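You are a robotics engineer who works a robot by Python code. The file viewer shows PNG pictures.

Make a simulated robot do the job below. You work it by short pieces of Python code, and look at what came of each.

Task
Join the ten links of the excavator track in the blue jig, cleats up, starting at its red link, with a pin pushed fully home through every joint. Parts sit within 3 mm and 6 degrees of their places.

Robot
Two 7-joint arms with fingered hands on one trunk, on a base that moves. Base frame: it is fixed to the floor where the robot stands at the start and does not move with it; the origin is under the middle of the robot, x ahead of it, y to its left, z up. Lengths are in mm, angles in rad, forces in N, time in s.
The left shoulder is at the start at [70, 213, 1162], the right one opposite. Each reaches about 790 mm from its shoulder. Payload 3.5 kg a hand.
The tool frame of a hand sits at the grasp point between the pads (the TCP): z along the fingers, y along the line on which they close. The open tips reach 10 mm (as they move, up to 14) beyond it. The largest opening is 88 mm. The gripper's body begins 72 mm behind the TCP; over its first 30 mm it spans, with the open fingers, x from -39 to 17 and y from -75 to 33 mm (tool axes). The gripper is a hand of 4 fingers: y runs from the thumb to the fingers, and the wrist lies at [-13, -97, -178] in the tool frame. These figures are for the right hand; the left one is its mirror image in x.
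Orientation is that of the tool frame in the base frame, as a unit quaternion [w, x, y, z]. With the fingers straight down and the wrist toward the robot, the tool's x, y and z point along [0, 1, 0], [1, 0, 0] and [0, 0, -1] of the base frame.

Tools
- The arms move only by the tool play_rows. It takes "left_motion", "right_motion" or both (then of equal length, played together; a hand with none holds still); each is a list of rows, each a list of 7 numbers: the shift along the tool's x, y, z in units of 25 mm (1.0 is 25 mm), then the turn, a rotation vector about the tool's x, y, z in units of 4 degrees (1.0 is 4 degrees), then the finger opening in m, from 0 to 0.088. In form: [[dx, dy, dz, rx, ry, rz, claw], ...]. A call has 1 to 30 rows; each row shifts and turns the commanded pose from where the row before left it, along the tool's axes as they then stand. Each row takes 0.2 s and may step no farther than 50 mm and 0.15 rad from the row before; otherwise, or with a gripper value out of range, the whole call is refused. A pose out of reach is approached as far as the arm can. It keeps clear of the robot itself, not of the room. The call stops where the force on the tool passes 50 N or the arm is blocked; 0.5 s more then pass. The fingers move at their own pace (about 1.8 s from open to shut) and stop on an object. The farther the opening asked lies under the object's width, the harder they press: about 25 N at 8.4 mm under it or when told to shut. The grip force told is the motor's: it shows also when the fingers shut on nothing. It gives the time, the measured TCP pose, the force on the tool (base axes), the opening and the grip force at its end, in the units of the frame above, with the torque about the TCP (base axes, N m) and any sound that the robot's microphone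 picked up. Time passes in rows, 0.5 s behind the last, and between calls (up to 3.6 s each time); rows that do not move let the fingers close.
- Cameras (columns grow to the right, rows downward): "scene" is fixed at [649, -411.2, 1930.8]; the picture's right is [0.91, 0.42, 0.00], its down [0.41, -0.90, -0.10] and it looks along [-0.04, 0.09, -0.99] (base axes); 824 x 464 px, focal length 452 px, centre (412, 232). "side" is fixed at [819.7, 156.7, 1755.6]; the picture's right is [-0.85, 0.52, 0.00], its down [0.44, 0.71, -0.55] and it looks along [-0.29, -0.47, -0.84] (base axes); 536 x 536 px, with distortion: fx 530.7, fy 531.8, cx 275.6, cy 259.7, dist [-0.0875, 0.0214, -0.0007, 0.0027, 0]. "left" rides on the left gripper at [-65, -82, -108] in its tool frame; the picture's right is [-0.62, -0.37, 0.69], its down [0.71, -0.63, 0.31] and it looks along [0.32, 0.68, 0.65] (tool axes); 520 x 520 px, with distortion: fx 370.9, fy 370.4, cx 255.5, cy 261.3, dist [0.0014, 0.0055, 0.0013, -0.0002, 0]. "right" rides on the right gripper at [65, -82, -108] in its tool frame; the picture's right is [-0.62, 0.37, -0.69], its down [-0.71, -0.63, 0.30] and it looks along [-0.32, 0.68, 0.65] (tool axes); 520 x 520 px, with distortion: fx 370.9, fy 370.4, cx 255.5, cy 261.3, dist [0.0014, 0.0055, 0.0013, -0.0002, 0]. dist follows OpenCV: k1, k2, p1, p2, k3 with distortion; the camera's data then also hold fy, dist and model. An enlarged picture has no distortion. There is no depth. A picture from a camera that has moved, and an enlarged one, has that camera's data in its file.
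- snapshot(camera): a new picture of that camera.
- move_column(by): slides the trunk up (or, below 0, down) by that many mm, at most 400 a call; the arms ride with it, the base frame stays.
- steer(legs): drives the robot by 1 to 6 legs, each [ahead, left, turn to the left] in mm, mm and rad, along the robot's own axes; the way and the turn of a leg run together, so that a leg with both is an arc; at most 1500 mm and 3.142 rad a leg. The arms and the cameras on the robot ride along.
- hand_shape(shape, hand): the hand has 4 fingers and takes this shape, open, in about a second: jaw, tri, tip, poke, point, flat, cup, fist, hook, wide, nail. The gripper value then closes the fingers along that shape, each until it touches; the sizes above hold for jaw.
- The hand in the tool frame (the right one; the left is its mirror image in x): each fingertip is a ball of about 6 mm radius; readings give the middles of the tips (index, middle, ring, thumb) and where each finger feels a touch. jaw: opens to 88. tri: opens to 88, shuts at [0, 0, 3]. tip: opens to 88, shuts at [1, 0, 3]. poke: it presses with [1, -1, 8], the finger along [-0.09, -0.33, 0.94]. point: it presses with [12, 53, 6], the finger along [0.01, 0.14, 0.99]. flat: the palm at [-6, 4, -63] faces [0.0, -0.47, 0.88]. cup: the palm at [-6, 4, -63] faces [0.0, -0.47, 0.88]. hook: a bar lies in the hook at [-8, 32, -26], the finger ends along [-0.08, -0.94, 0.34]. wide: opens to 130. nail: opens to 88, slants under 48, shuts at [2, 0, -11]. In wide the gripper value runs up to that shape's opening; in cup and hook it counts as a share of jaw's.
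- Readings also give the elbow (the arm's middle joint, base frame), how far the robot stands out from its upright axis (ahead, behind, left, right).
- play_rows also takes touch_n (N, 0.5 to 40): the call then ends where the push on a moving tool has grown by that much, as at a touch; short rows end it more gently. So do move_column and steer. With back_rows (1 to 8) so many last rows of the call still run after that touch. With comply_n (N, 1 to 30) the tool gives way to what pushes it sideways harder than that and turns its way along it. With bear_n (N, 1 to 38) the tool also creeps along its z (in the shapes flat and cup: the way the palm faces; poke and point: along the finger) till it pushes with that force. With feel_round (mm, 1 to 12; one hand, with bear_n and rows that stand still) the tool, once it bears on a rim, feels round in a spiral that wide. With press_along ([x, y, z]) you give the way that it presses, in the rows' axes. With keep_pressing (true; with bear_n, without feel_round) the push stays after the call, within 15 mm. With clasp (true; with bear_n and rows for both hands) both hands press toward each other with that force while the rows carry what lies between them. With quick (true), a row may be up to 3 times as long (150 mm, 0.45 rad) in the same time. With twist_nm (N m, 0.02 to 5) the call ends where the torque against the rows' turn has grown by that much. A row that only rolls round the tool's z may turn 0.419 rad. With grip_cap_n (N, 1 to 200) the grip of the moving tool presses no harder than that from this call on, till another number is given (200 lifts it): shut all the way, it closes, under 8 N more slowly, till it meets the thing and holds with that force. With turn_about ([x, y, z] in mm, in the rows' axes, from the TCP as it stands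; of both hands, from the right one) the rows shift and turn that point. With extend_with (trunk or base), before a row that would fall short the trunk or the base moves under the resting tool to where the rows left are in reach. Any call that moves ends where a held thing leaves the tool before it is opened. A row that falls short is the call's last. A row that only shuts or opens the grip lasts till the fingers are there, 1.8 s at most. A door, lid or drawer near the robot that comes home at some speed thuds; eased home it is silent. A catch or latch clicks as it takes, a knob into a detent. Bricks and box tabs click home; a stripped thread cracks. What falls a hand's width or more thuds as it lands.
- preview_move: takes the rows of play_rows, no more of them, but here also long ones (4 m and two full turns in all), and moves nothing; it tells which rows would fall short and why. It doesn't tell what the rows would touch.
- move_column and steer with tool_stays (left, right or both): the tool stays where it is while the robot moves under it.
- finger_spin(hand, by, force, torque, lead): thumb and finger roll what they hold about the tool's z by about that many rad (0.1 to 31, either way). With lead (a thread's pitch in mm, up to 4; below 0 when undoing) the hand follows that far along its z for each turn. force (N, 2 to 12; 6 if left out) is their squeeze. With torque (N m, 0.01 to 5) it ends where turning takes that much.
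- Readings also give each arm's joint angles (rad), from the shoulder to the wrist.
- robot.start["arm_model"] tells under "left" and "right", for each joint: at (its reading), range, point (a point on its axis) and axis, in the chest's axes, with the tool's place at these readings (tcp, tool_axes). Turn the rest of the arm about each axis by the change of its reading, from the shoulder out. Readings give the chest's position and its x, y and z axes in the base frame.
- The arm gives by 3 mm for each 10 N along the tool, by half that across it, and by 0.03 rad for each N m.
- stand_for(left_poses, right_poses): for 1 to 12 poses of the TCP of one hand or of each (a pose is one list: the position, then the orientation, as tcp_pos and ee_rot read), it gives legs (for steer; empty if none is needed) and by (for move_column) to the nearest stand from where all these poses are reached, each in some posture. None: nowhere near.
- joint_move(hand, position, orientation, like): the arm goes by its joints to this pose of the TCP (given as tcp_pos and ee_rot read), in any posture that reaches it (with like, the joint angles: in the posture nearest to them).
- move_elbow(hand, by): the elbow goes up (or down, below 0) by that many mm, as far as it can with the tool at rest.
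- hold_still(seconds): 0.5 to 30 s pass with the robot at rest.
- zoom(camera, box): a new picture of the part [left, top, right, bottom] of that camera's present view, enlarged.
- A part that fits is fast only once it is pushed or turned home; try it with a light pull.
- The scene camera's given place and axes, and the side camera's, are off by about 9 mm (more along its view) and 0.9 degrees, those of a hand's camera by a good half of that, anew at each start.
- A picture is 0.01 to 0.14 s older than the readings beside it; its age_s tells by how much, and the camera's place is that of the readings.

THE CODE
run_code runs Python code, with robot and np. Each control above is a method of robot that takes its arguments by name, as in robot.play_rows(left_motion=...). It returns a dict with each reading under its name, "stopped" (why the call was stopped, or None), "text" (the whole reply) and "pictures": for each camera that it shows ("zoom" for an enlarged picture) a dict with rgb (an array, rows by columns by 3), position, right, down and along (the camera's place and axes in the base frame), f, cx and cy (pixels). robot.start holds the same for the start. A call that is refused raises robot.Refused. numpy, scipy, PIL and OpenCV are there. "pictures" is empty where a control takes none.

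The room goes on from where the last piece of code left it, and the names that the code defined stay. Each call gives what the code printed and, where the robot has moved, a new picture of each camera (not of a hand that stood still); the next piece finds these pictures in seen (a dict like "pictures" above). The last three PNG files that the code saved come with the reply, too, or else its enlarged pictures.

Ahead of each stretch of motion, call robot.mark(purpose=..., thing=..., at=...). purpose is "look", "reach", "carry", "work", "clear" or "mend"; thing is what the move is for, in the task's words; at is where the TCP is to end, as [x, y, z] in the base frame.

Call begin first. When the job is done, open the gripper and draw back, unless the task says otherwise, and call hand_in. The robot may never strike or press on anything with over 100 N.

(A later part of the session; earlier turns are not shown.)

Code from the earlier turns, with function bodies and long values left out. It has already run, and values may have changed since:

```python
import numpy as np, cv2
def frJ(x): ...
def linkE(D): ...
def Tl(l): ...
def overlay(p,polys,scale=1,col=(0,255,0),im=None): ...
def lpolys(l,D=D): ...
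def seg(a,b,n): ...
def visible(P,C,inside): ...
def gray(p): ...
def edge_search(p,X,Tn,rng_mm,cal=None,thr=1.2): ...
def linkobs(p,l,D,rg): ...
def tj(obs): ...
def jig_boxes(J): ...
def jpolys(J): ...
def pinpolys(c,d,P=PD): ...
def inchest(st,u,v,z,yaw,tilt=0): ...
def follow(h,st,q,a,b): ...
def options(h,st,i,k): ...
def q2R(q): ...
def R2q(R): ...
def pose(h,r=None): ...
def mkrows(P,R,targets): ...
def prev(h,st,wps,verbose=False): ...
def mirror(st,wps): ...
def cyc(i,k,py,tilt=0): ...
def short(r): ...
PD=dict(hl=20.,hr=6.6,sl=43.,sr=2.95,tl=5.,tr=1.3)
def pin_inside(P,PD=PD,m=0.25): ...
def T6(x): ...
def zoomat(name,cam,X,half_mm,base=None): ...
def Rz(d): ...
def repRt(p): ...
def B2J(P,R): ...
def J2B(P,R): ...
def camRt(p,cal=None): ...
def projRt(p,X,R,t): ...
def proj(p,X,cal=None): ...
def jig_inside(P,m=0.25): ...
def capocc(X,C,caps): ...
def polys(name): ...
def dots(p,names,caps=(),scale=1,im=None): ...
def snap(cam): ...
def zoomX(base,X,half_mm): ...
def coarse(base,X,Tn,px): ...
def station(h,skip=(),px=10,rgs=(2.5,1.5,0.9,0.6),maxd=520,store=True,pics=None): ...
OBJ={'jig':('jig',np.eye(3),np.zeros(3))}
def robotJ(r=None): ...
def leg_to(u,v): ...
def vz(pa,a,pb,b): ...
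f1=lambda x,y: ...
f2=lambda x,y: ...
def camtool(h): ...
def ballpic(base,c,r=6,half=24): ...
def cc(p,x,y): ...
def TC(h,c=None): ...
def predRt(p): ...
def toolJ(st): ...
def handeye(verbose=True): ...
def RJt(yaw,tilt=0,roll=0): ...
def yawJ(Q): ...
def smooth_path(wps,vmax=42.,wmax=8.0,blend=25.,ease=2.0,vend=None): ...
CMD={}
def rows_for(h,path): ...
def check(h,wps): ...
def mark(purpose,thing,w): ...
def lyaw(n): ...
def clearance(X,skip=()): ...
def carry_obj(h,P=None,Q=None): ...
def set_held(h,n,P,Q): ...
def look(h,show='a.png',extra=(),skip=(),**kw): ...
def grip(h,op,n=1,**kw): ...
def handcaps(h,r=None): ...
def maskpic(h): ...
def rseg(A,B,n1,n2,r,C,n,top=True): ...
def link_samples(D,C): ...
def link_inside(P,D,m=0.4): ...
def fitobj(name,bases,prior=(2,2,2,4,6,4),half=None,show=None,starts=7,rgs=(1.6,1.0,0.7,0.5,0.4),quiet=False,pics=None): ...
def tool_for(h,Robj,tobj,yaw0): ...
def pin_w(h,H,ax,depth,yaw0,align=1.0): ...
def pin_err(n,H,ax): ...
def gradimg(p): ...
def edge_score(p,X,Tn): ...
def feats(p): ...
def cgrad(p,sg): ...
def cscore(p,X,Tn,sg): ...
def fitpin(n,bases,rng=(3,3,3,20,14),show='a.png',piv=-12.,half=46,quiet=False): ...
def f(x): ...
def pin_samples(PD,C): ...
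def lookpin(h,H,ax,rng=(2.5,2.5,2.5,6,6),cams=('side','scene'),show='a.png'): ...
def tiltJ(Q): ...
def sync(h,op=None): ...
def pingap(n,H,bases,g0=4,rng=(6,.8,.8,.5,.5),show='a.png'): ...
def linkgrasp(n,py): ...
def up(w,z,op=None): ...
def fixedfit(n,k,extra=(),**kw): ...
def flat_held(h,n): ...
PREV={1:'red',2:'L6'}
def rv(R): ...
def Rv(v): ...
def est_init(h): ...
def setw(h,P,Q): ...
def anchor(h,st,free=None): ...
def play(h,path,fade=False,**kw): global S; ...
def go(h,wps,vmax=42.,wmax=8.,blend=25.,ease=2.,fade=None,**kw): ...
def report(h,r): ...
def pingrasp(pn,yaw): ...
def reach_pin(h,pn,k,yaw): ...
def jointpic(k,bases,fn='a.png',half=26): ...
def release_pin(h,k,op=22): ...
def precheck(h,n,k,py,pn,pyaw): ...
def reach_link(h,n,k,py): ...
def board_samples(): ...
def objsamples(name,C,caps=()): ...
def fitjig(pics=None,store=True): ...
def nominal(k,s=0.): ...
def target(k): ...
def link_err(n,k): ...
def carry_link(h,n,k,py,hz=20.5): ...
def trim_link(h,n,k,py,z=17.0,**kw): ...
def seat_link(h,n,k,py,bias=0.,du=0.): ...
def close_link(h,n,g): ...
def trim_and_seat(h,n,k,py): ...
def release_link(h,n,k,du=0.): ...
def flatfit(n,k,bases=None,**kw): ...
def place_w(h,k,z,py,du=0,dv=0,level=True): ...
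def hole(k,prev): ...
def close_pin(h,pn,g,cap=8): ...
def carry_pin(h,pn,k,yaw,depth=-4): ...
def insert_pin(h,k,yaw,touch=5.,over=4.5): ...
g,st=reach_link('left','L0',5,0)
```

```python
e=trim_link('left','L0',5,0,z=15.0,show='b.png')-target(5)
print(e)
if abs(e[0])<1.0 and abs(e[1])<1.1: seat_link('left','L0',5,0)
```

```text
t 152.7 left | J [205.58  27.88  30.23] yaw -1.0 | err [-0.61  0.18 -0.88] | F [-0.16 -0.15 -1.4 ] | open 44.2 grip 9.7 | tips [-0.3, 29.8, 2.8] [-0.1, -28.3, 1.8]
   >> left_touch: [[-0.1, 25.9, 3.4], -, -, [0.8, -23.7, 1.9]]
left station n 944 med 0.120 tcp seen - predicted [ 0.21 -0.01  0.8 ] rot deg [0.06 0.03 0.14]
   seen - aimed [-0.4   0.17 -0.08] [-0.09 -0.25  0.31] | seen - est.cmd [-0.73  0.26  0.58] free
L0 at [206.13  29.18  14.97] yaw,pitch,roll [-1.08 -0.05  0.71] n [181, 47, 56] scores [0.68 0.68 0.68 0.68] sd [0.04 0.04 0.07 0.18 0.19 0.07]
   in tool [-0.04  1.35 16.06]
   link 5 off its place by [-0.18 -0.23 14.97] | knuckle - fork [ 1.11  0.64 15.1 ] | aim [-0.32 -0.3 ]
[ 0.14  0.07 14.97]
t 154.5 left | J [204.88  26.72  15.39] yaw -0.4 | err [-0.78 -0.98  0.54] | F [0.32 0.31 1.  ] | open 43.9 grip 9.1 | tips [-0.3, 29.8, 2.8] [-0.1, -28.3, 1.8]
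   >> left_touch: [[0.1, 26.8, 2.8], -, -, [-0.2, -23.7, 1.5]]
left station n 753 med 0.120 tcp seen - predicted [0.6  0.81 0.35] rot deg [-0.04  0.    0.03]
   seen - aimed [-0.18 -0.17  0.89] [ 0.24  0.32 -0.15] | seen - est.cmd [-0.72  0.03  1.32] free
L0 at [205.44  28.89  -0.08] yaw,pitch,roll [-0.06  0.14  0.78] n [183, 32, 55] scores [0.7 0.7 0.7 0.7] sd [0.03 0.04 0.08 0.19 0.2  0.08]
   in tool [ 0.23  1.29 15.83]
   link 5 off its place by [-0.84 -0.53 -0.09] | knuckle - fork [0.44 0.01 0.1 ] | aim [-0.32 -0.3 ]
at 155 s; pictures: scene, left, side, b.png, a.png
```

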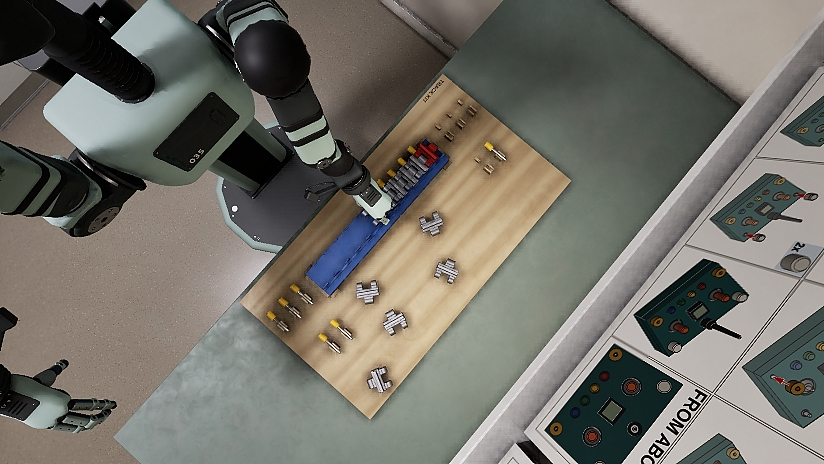

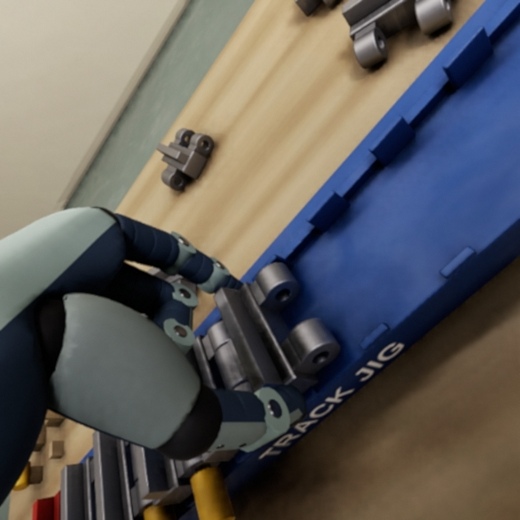

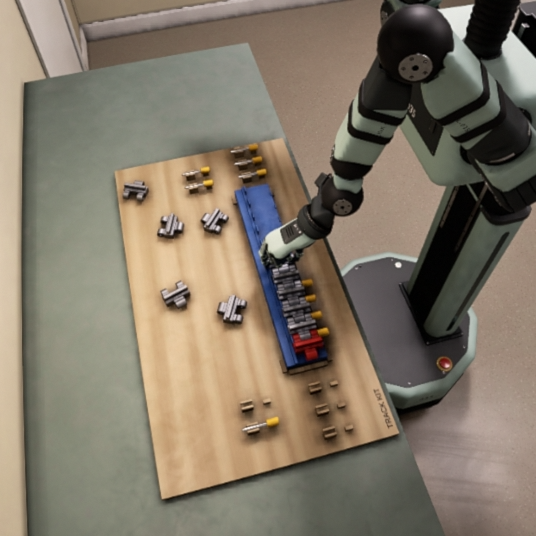

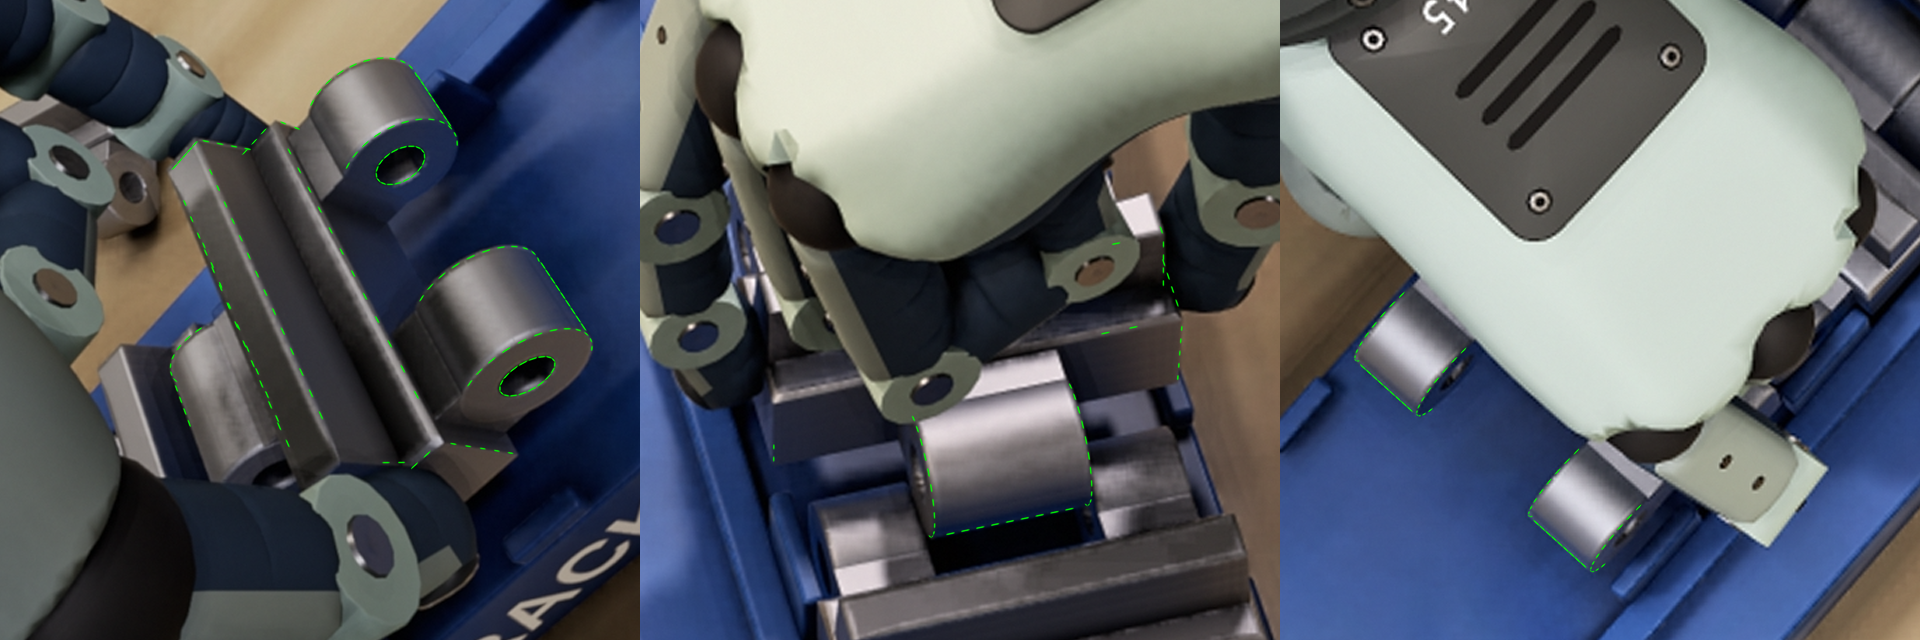

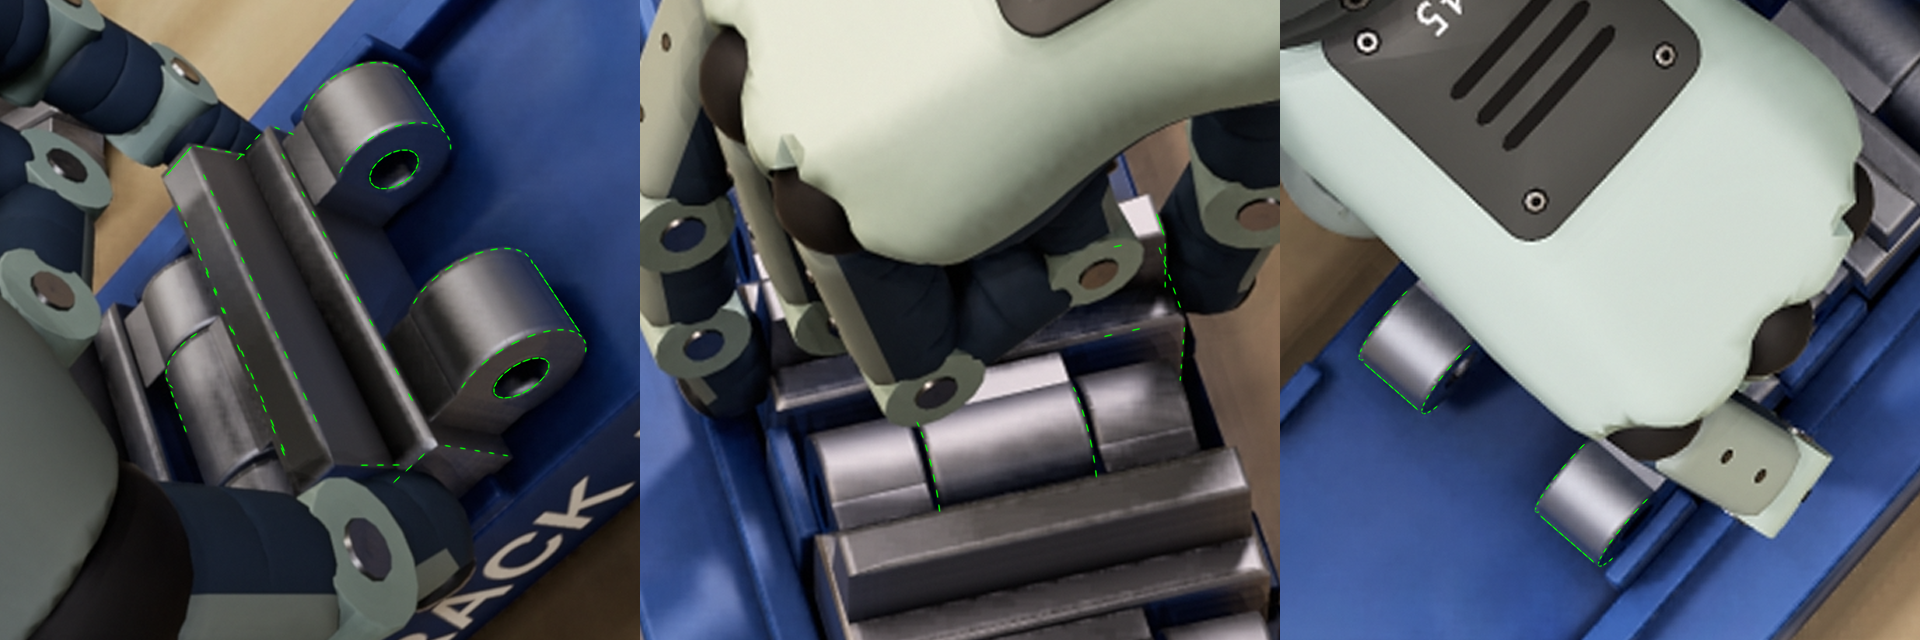

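```python
PREV[6]='L0'
release_link('left','L0',5)
print(pingrasp('P4',90),OBJ['P4'][2])
g,st=reach_pin('left','P4',5,90)
flatfit('L2',4);flatfit('L0',5)
print(g,CMD['left']['w'])
```

```text
t 155.2 left | J [206.6   27.66  13.68] yaw -0.4 | err [ 1.12  0.13 -2.07] | F [-0.35 -0.21  0.6 ] | open 47.0 grip 0.1 | tips [-0.1, 30.8, 3.1] [-0.4, -30.0, 2.4]
   >> left_touch: [[0.6, 26.2, 2.8], -, -, [-0.5, -24.0, 1.7]]
left station n 738 med 0.134 tcp seen - predicted [-1.17 -0.18  0.47] rot deg [0.03 0.05 0.04]
   seen - aimed [-0.05 -0.05 -1.6 ] [ 0.24 -0.05  0.01] | seen - est.cmd [-0.6  -0.03 -0.6 ] free
[-86.25 122.96  -3.71  90.     0.    26.  ] [-86.25 134.96  -5.41]
t 159.3 left | J [-86.72 123.57  -3.22] yaw 89.9 | err [-0.47  0.61  0.49] | F [0.88 0.89 0.1 ] | open 22.7 grip 0.0 | tips [-0.3, 19.1, 3.7] [0.7, -19.5, 3.0]
left station n 57 med 0.056 tcp seen - predicted [ 0.26 -1.04 -0.16] rot deg [-0.15 -0.07 -0.15]
   seen - aimed [-0.21 -0.43  0.33] [-0.01 -0.09 -0.21] | seen - est.cmd [-0.21 -0.43  0.33] free
   pin in tool [-12.44  -0.16   2.02]
L2 at [168.74  29.06  -0.21] yaw,pitch,roll [-0.85 -0.   -0.02] n [34, 159] scores [0.38 0.37 0.37 0.37] sd [0.03 0.04 0.1  0.16 0.14 0.09]
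   link 4 off its place by [-1.27 -0.3  -0.21] | knuckle - fork [-0.17 -0.14 -0.07] | aim [-0.27  0.04]
L0 at [205.45  28.95  -0.15] yaw,pitch,roll [-0.28 -0.02  0.01] n [18, 160] scores [0.36 0.36 0.36 0.36] sd [0.05 0.04 0.14 0.15 0.16 0.1 ]
   link 5 off its place by [-0.86 -0.36 -0.15] | knuckle - fork [0.41 0.25 0.05] | aim [-0.32 -0.3 ]
[-86.25 122.96  -3.71  90.     0.    26.  ] [-86.46 122.53  -3.38  89.79   0.01  26.  ]
at 159 s; pictures: scene, left, side, 1204_zoom.png, 1207_zoom.png, 1208_zoom.png
```

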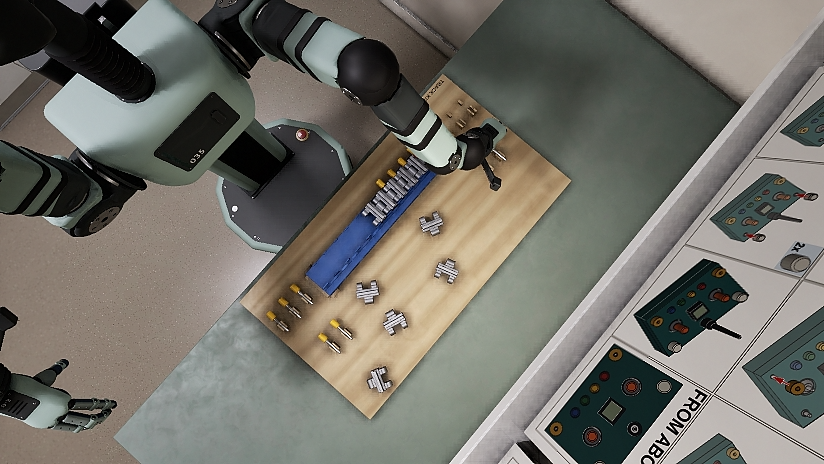

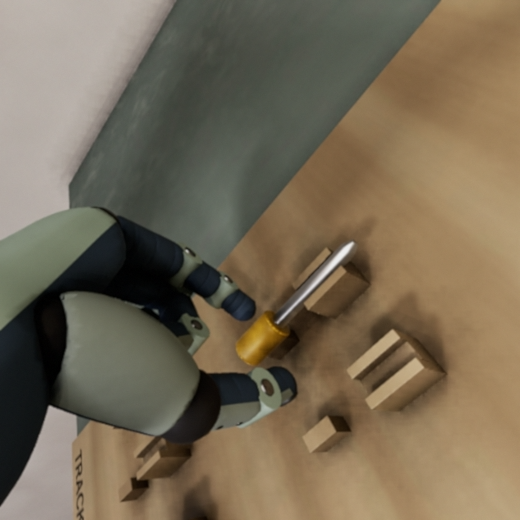

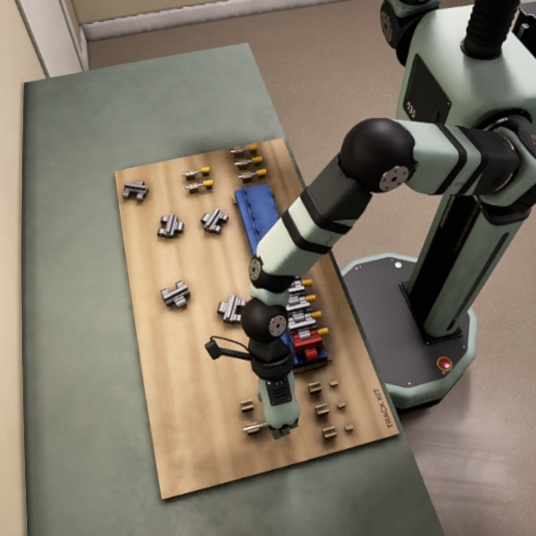

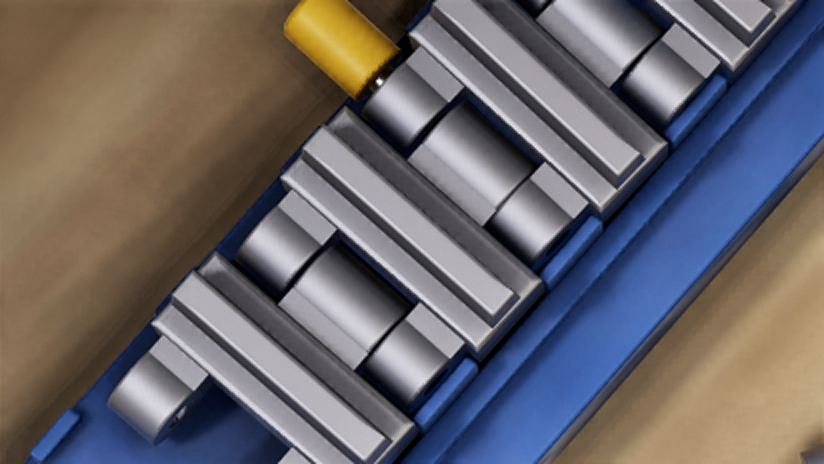

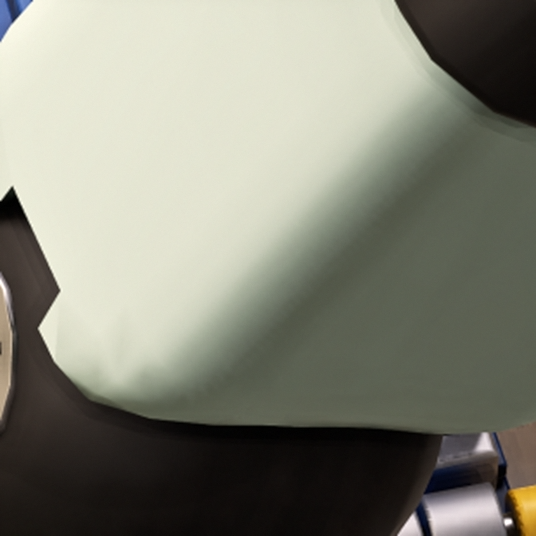

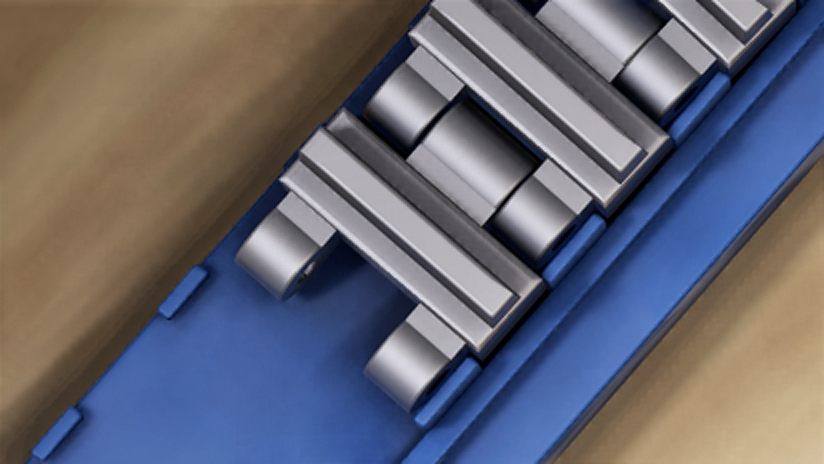

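```python
g2=g.copy();g2[1]-=1.6
close_pin('left','P4',g2)
H,st=carry_pin('left','P4',5,90)
```

```text
t 161.5 left | J [-85.81 120.89  -4.13] yaw 89.9 | err [ 0.65 -0.22 -0.75] | F [ 0.08 -0.6  -0.4 ] | open 9.7 grip 7.8 | tips [-1.7, 10.6, 3.0] [0.2, -10.5, 2.3]
   >> left_touch: [[-1.2, 7.1, 2.5], -, -, [0.2, -5.0, 0.4]]
   in tool [-13.85  -0.3    2.02]
t 165.3 left | J [187.18 -54.58   9.99] yaw 89.9 | err [ 0.81 -0.08 -0.27] | F [-0.54  0.05 -0.2 ] | open 9.9 grip 8.2 | tips [-1.7, 10.6, 3.0] [-0.8, -10.1, 0.7]
   >> left_touch: [[-0.8, 6.6, 1.9], -, -, [-1.0, -6.2, 1.1]]
left station n 844 med 0.139 tcp seen - predicted [-0.63  0.37  0.53] rot deg [-0.34  0.03  0.1 ]
   seen - aimed [0.18 0.29 0.26] [-0.31 -0.01  0.04] | seen - est.cmd [0.18 0.29 0.26] free
P4 at [185.8  -39.98   9.94] dir [ 1.18 -1.28] x [ 0.39  1.34  1.72 -1.43  0.98] scores [(62, 0.55), (56, 0.37), (63, 0.43)]
   in tool [-14.23   0.74   0.51]
   tip - hole [ 0.14 -3.35  0.72] head gap 46.64 axis off (u,z) deg [ 0.55 -1.28]
at 165 s; pictures: scene, left, side, a.png
```

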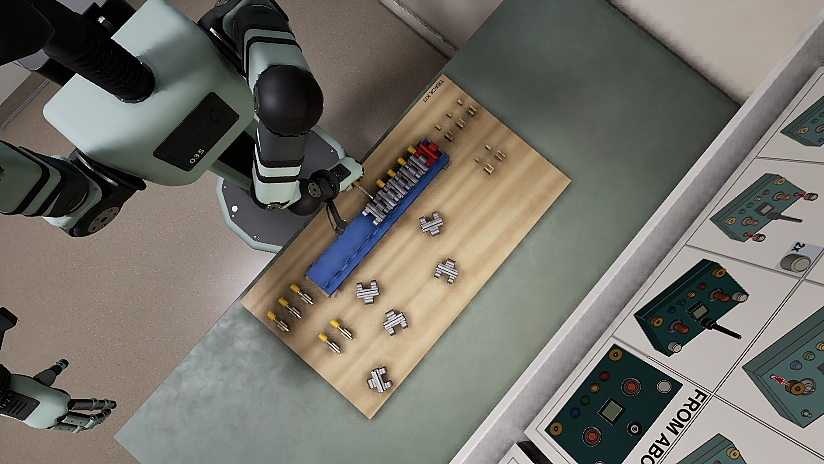

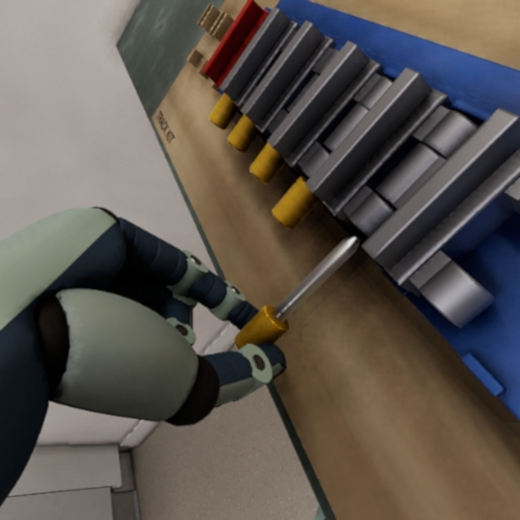

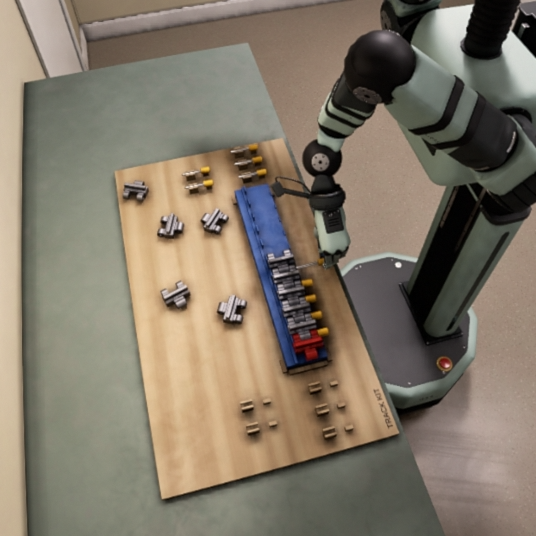

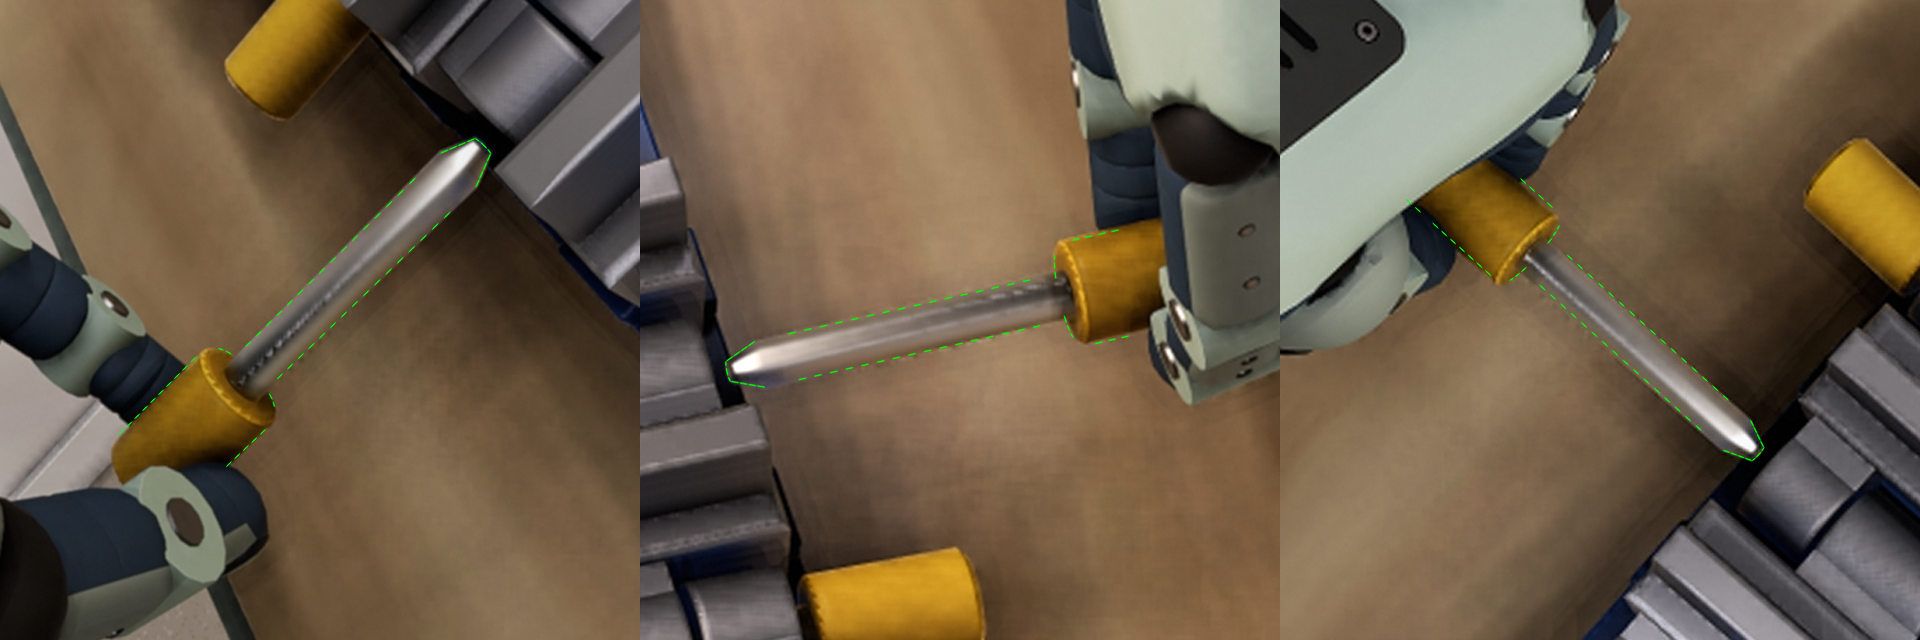

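```python
st=insert_pin('left',5,90)
```

```text
t 168.7 left | J [188.74  -4.37   7.9 ] yaw 90.6 | err [ 1.25 -1.19 -0.62] | F [ 0.43 -3.52 -0.5 ] | open 9.9 grip 8.1 | tips [-1.7, 10.6, 3.0] [0.5, -9.7, 1.7]
   >> left_touch: [[-0.4, 6.7, 1.7], -, -, [-0.2, -5.8, 1.6]]
left station n 1056 med 0.194 tcp seen - predicted [-0.63 -0.99  0.68] rot deg [ 0.17 -0.07 -0.17]
   seen - aimed [ 0.61 -2.18  0.06] [ 0.5  -0.15 -0.12] | seen - est.cmd [ 0.75 -1.96  0.26] 
   tip - hole [ 1.27 45.52  0.56] head gap -2.23 axis off (u,z) deg [0.12 0.51]
at 169 s; pictures: scene, left, side, a.png
```

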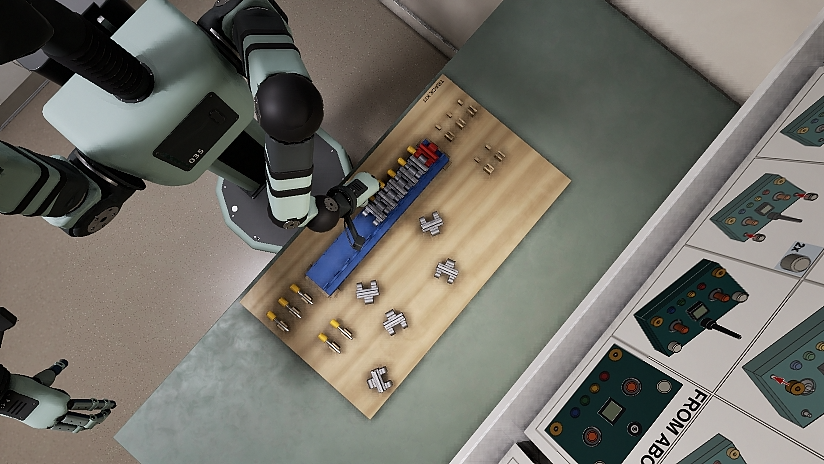

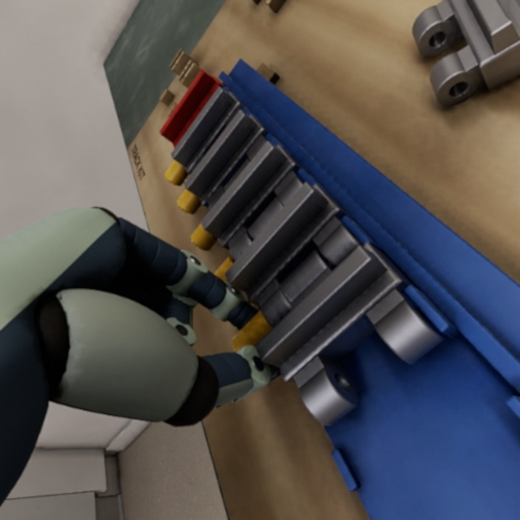

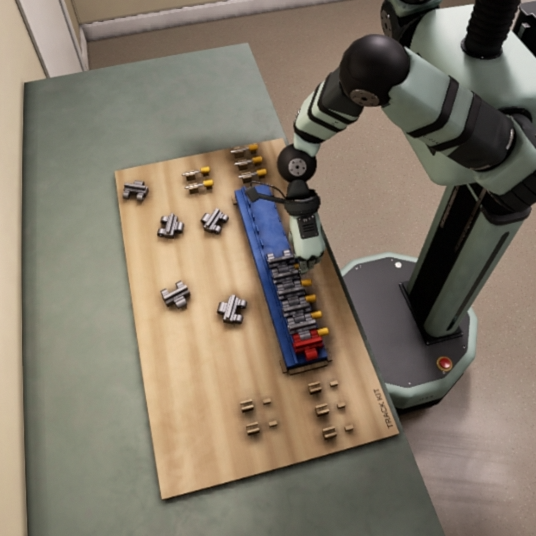

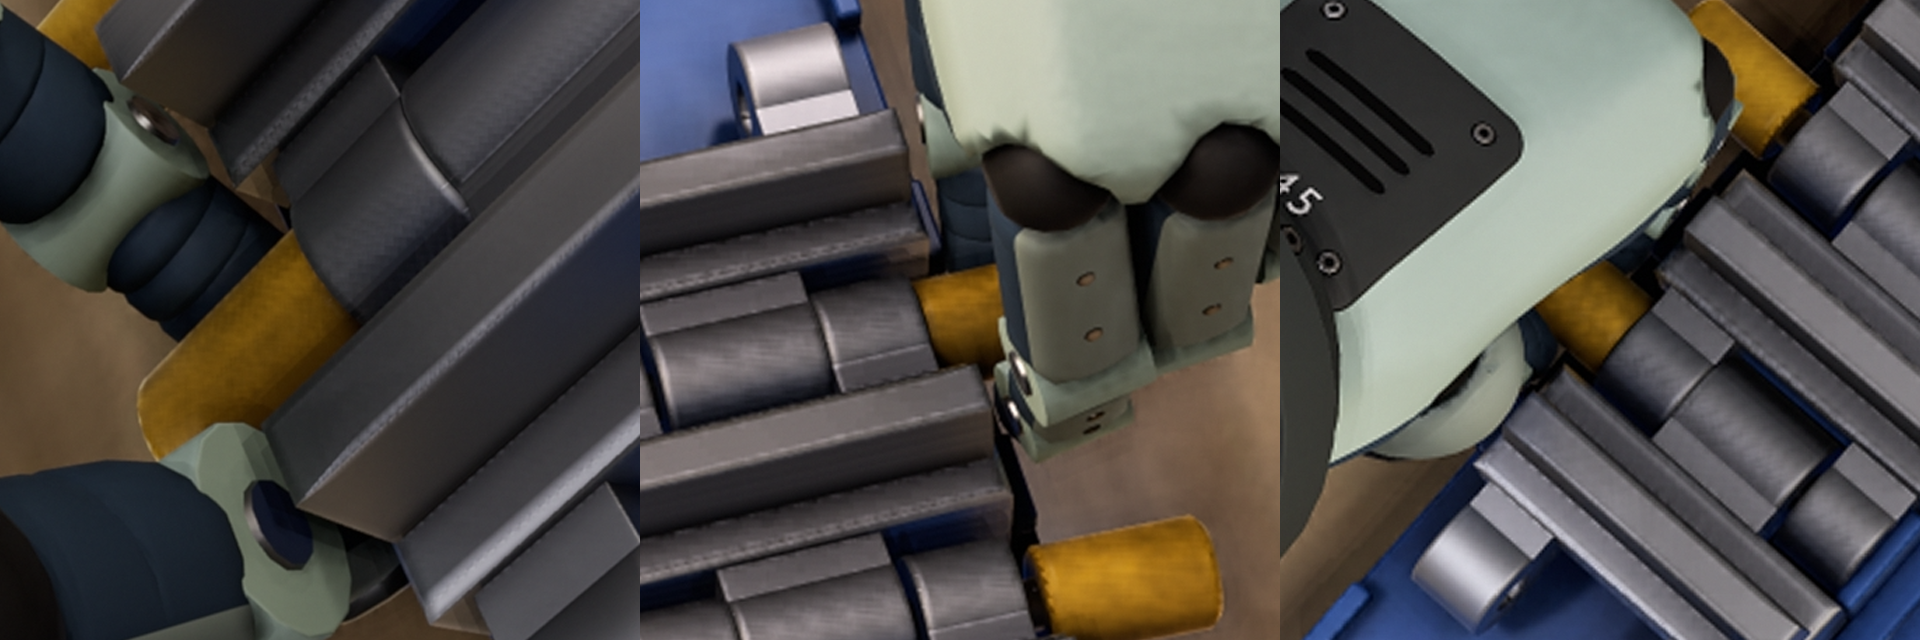

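```python
w=release_pin('left',5,op=23)
H4,_=hole(4,PREV[4]);H5,_=hole(5,PREV[5]);print(H4,H5,w)
um=(H4[0]+H5[0])/2;vr=H4[1]-PD['hl']-6.0
tgt=np.array([um,vr,11.2,90,0,23]);mark('mend','pin 4',tgt)
a=w.copy();a[1]=vr-6.5;a[2]=11.2;a[3]=90;a[4]=0
b=tgt.copy();b[1]=vr-6.5
c=tgt.copy();c[1]=vr-4.0
m=(w+a)/2
r=play('left',[m,a,(a+b)/2+[0,-0.5,0,0,0,0],b,c])
st=station('left',skip=[]);anchor('left',st)
jointpic(4.5,[st['pics'][0],snap('side'),snap('scene')],half=40)
print(CMD['left']['w'])
```

```text
t 169.4 left | J [189.05  -3.33   7.29] yaw 90.5 | err [ 0.95  2.03 -1.29] | F [ 0.99 -2.94  1.6 ] | open 11.5 grip 0.1 | tips [-0.2, 10.3, 2.4] [0.6, -12.3, 2.0]
   >> left_touch: [[-3.5, 10.6, 4.9], -, -, [-1.3, -7.9, 2.9]]
left station n 1075 med 0.190 tcp seen - predicted [-0.5  -0.84  1.35] rot deg [ 0.17  0.03 -0.03]
   seen - aimed [0.45 1.19 0.07] [-0.11 -0.07  0.03] | seen - est.cmd [ 1.2  -0.77  0.33] 
[150.2    7.33   8.25] [186.56   6.65   8.25] [188.55  -4.17   8.65  90.49  -1.37  23.  ]
t 171.2 left | J [168.69 -21.46  10.7 ] yaw 89.8 | err [ 0.31  1.2  -0.5 ] | F [0.7  1.15 0.6 ] | open 24.9 grip 0.0 | tips [-0.6, 16.4, 3.1] [0.2, -18.0, 2.7]
left station n 935 med 0.191 tcp seen - predicted [-0.73 -0.87  1.09] rot deg [-0.18 -0.11  0.14]
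   seen - aimed [-0.42  0.34  0.6 ] [-0.08  0.1  -0.04] | seen - est.cmd [ 0.78 -0.44  0.92] free
[167.96 -22.33  11.8   89.96   0.08  23.  ]
at 171 s; pictures: scene, left, side, c.png, a.png
```

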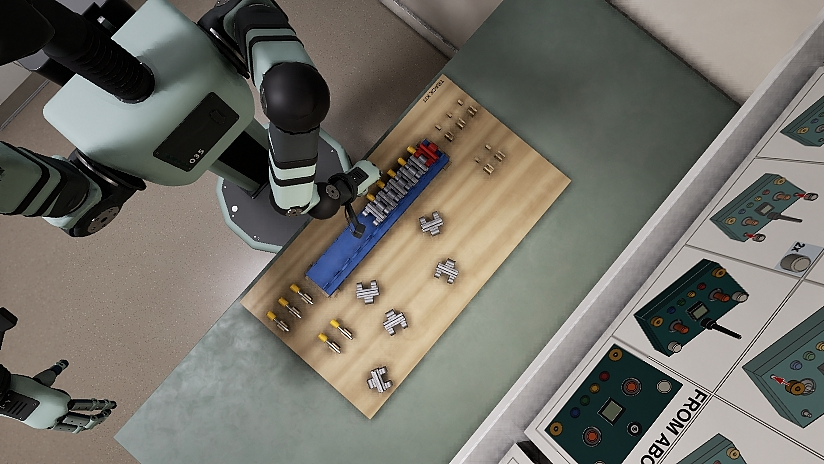

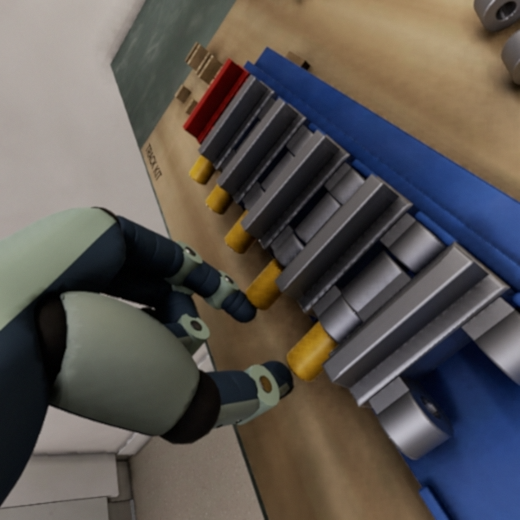

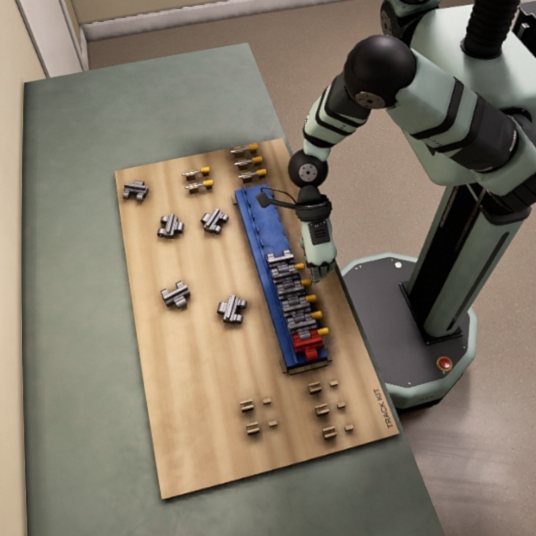

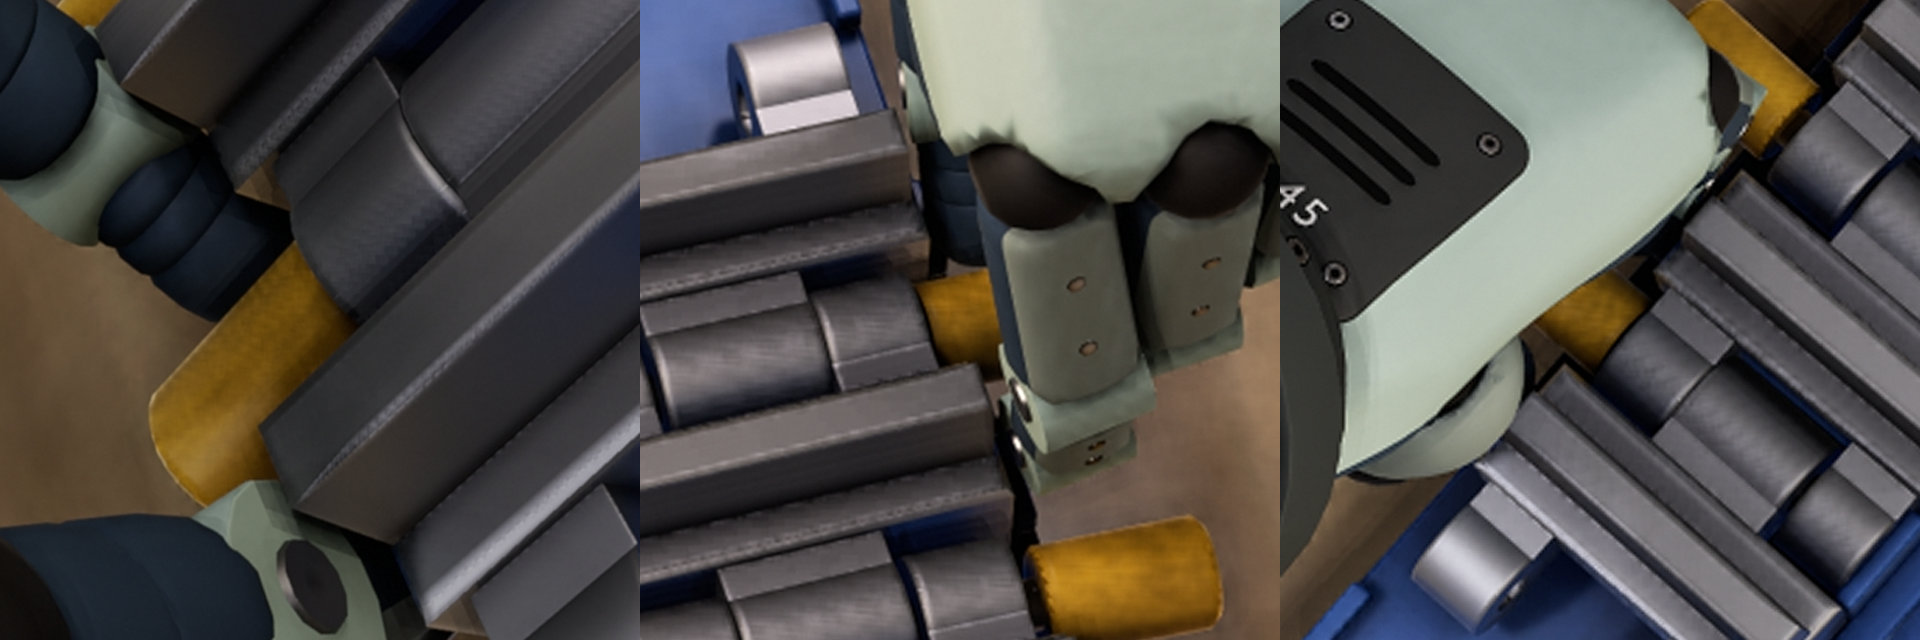

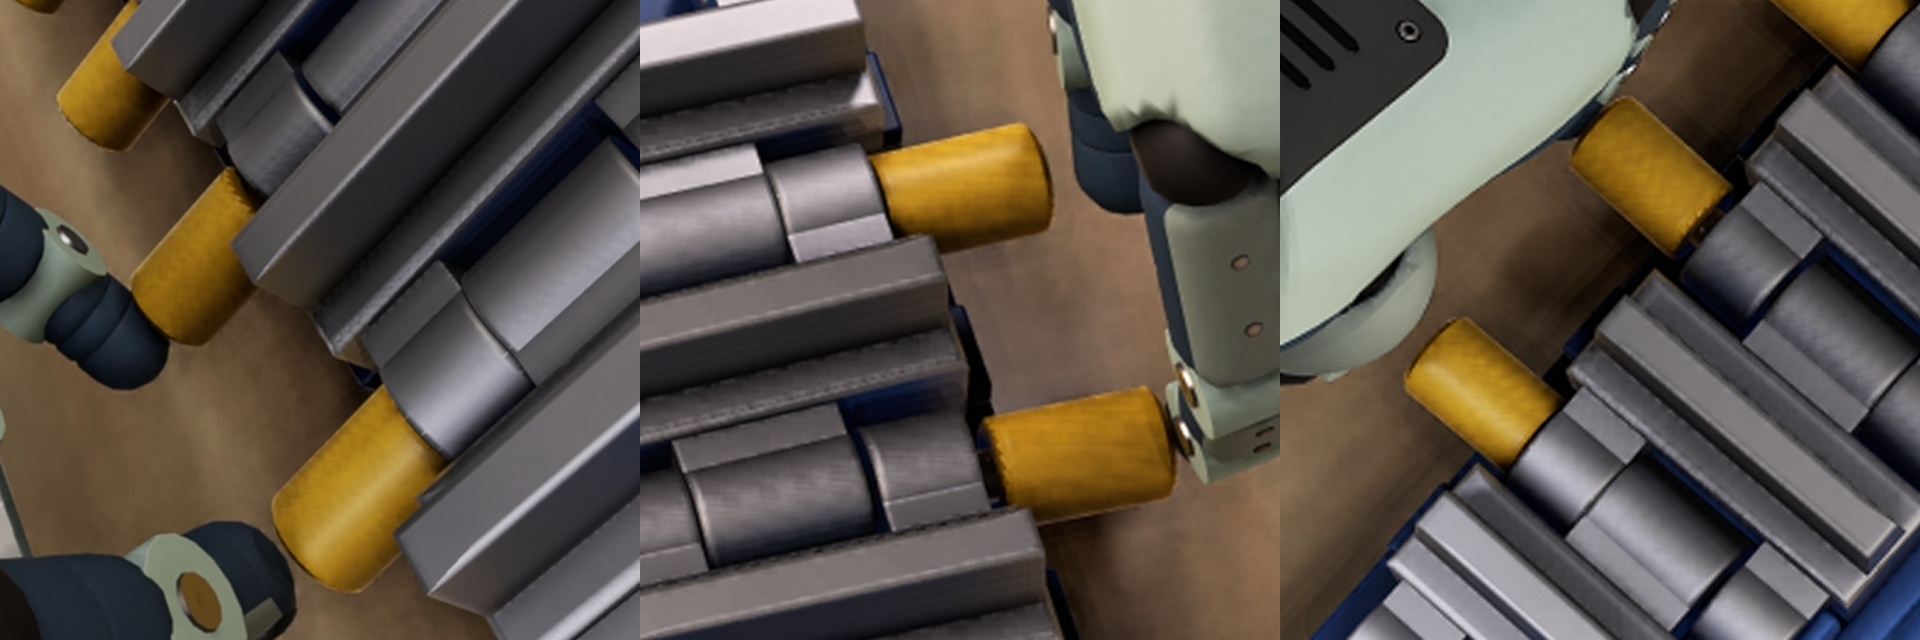

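```python
w=CMD['left']['w'].copy();mark('mend','pin 4',[w[0],-18.5,11.2,90,0,23])
rows=[np.array([168.2,v,11.3,90,0,23]) for v in(-21.0,-19.8,-18.7,-17.7,-16.8,-16.0,-15.3)]
r=play('left',rows,touch_n=5)
st=station('left',skip=[]);anchor('left',st,free=False)
jointpic(4.5,[st['pics'][0],snap('side'),snap('scene')],half=40)
print(CMD['left']['w'])
```

```text
t 172.9 left | J [168.06 -15.54  11.51] yaw 89.9 | err [-0.14 -0.24  0.21] | F [-0.16 -4.33  1.1 ] | open 19.2 grip 0.0 | tips [-0.5, 16.8, 4.2] [0.4, -18.1, 2.7]
   >> left_touch: [[-5.1, 19.0, 1.1], -, -, [-4.2, -19.0, 1.5]]
left station n 1005 med 0.212 tcp seen - predicted [-0.17 -1.5   0.07] rot deg [-0.04 -0.09  0.08]
   seen - aimed [-0.31 -1.74  0.28] [-0.06  0.22  0.02] | seen - est.cmd [ 0.28 -2.06  0.97] 
[167.89 -17.04  11.58  90.02   0.06  23.  ]
at 173 s; pictures: scene, left, side, a.png
```

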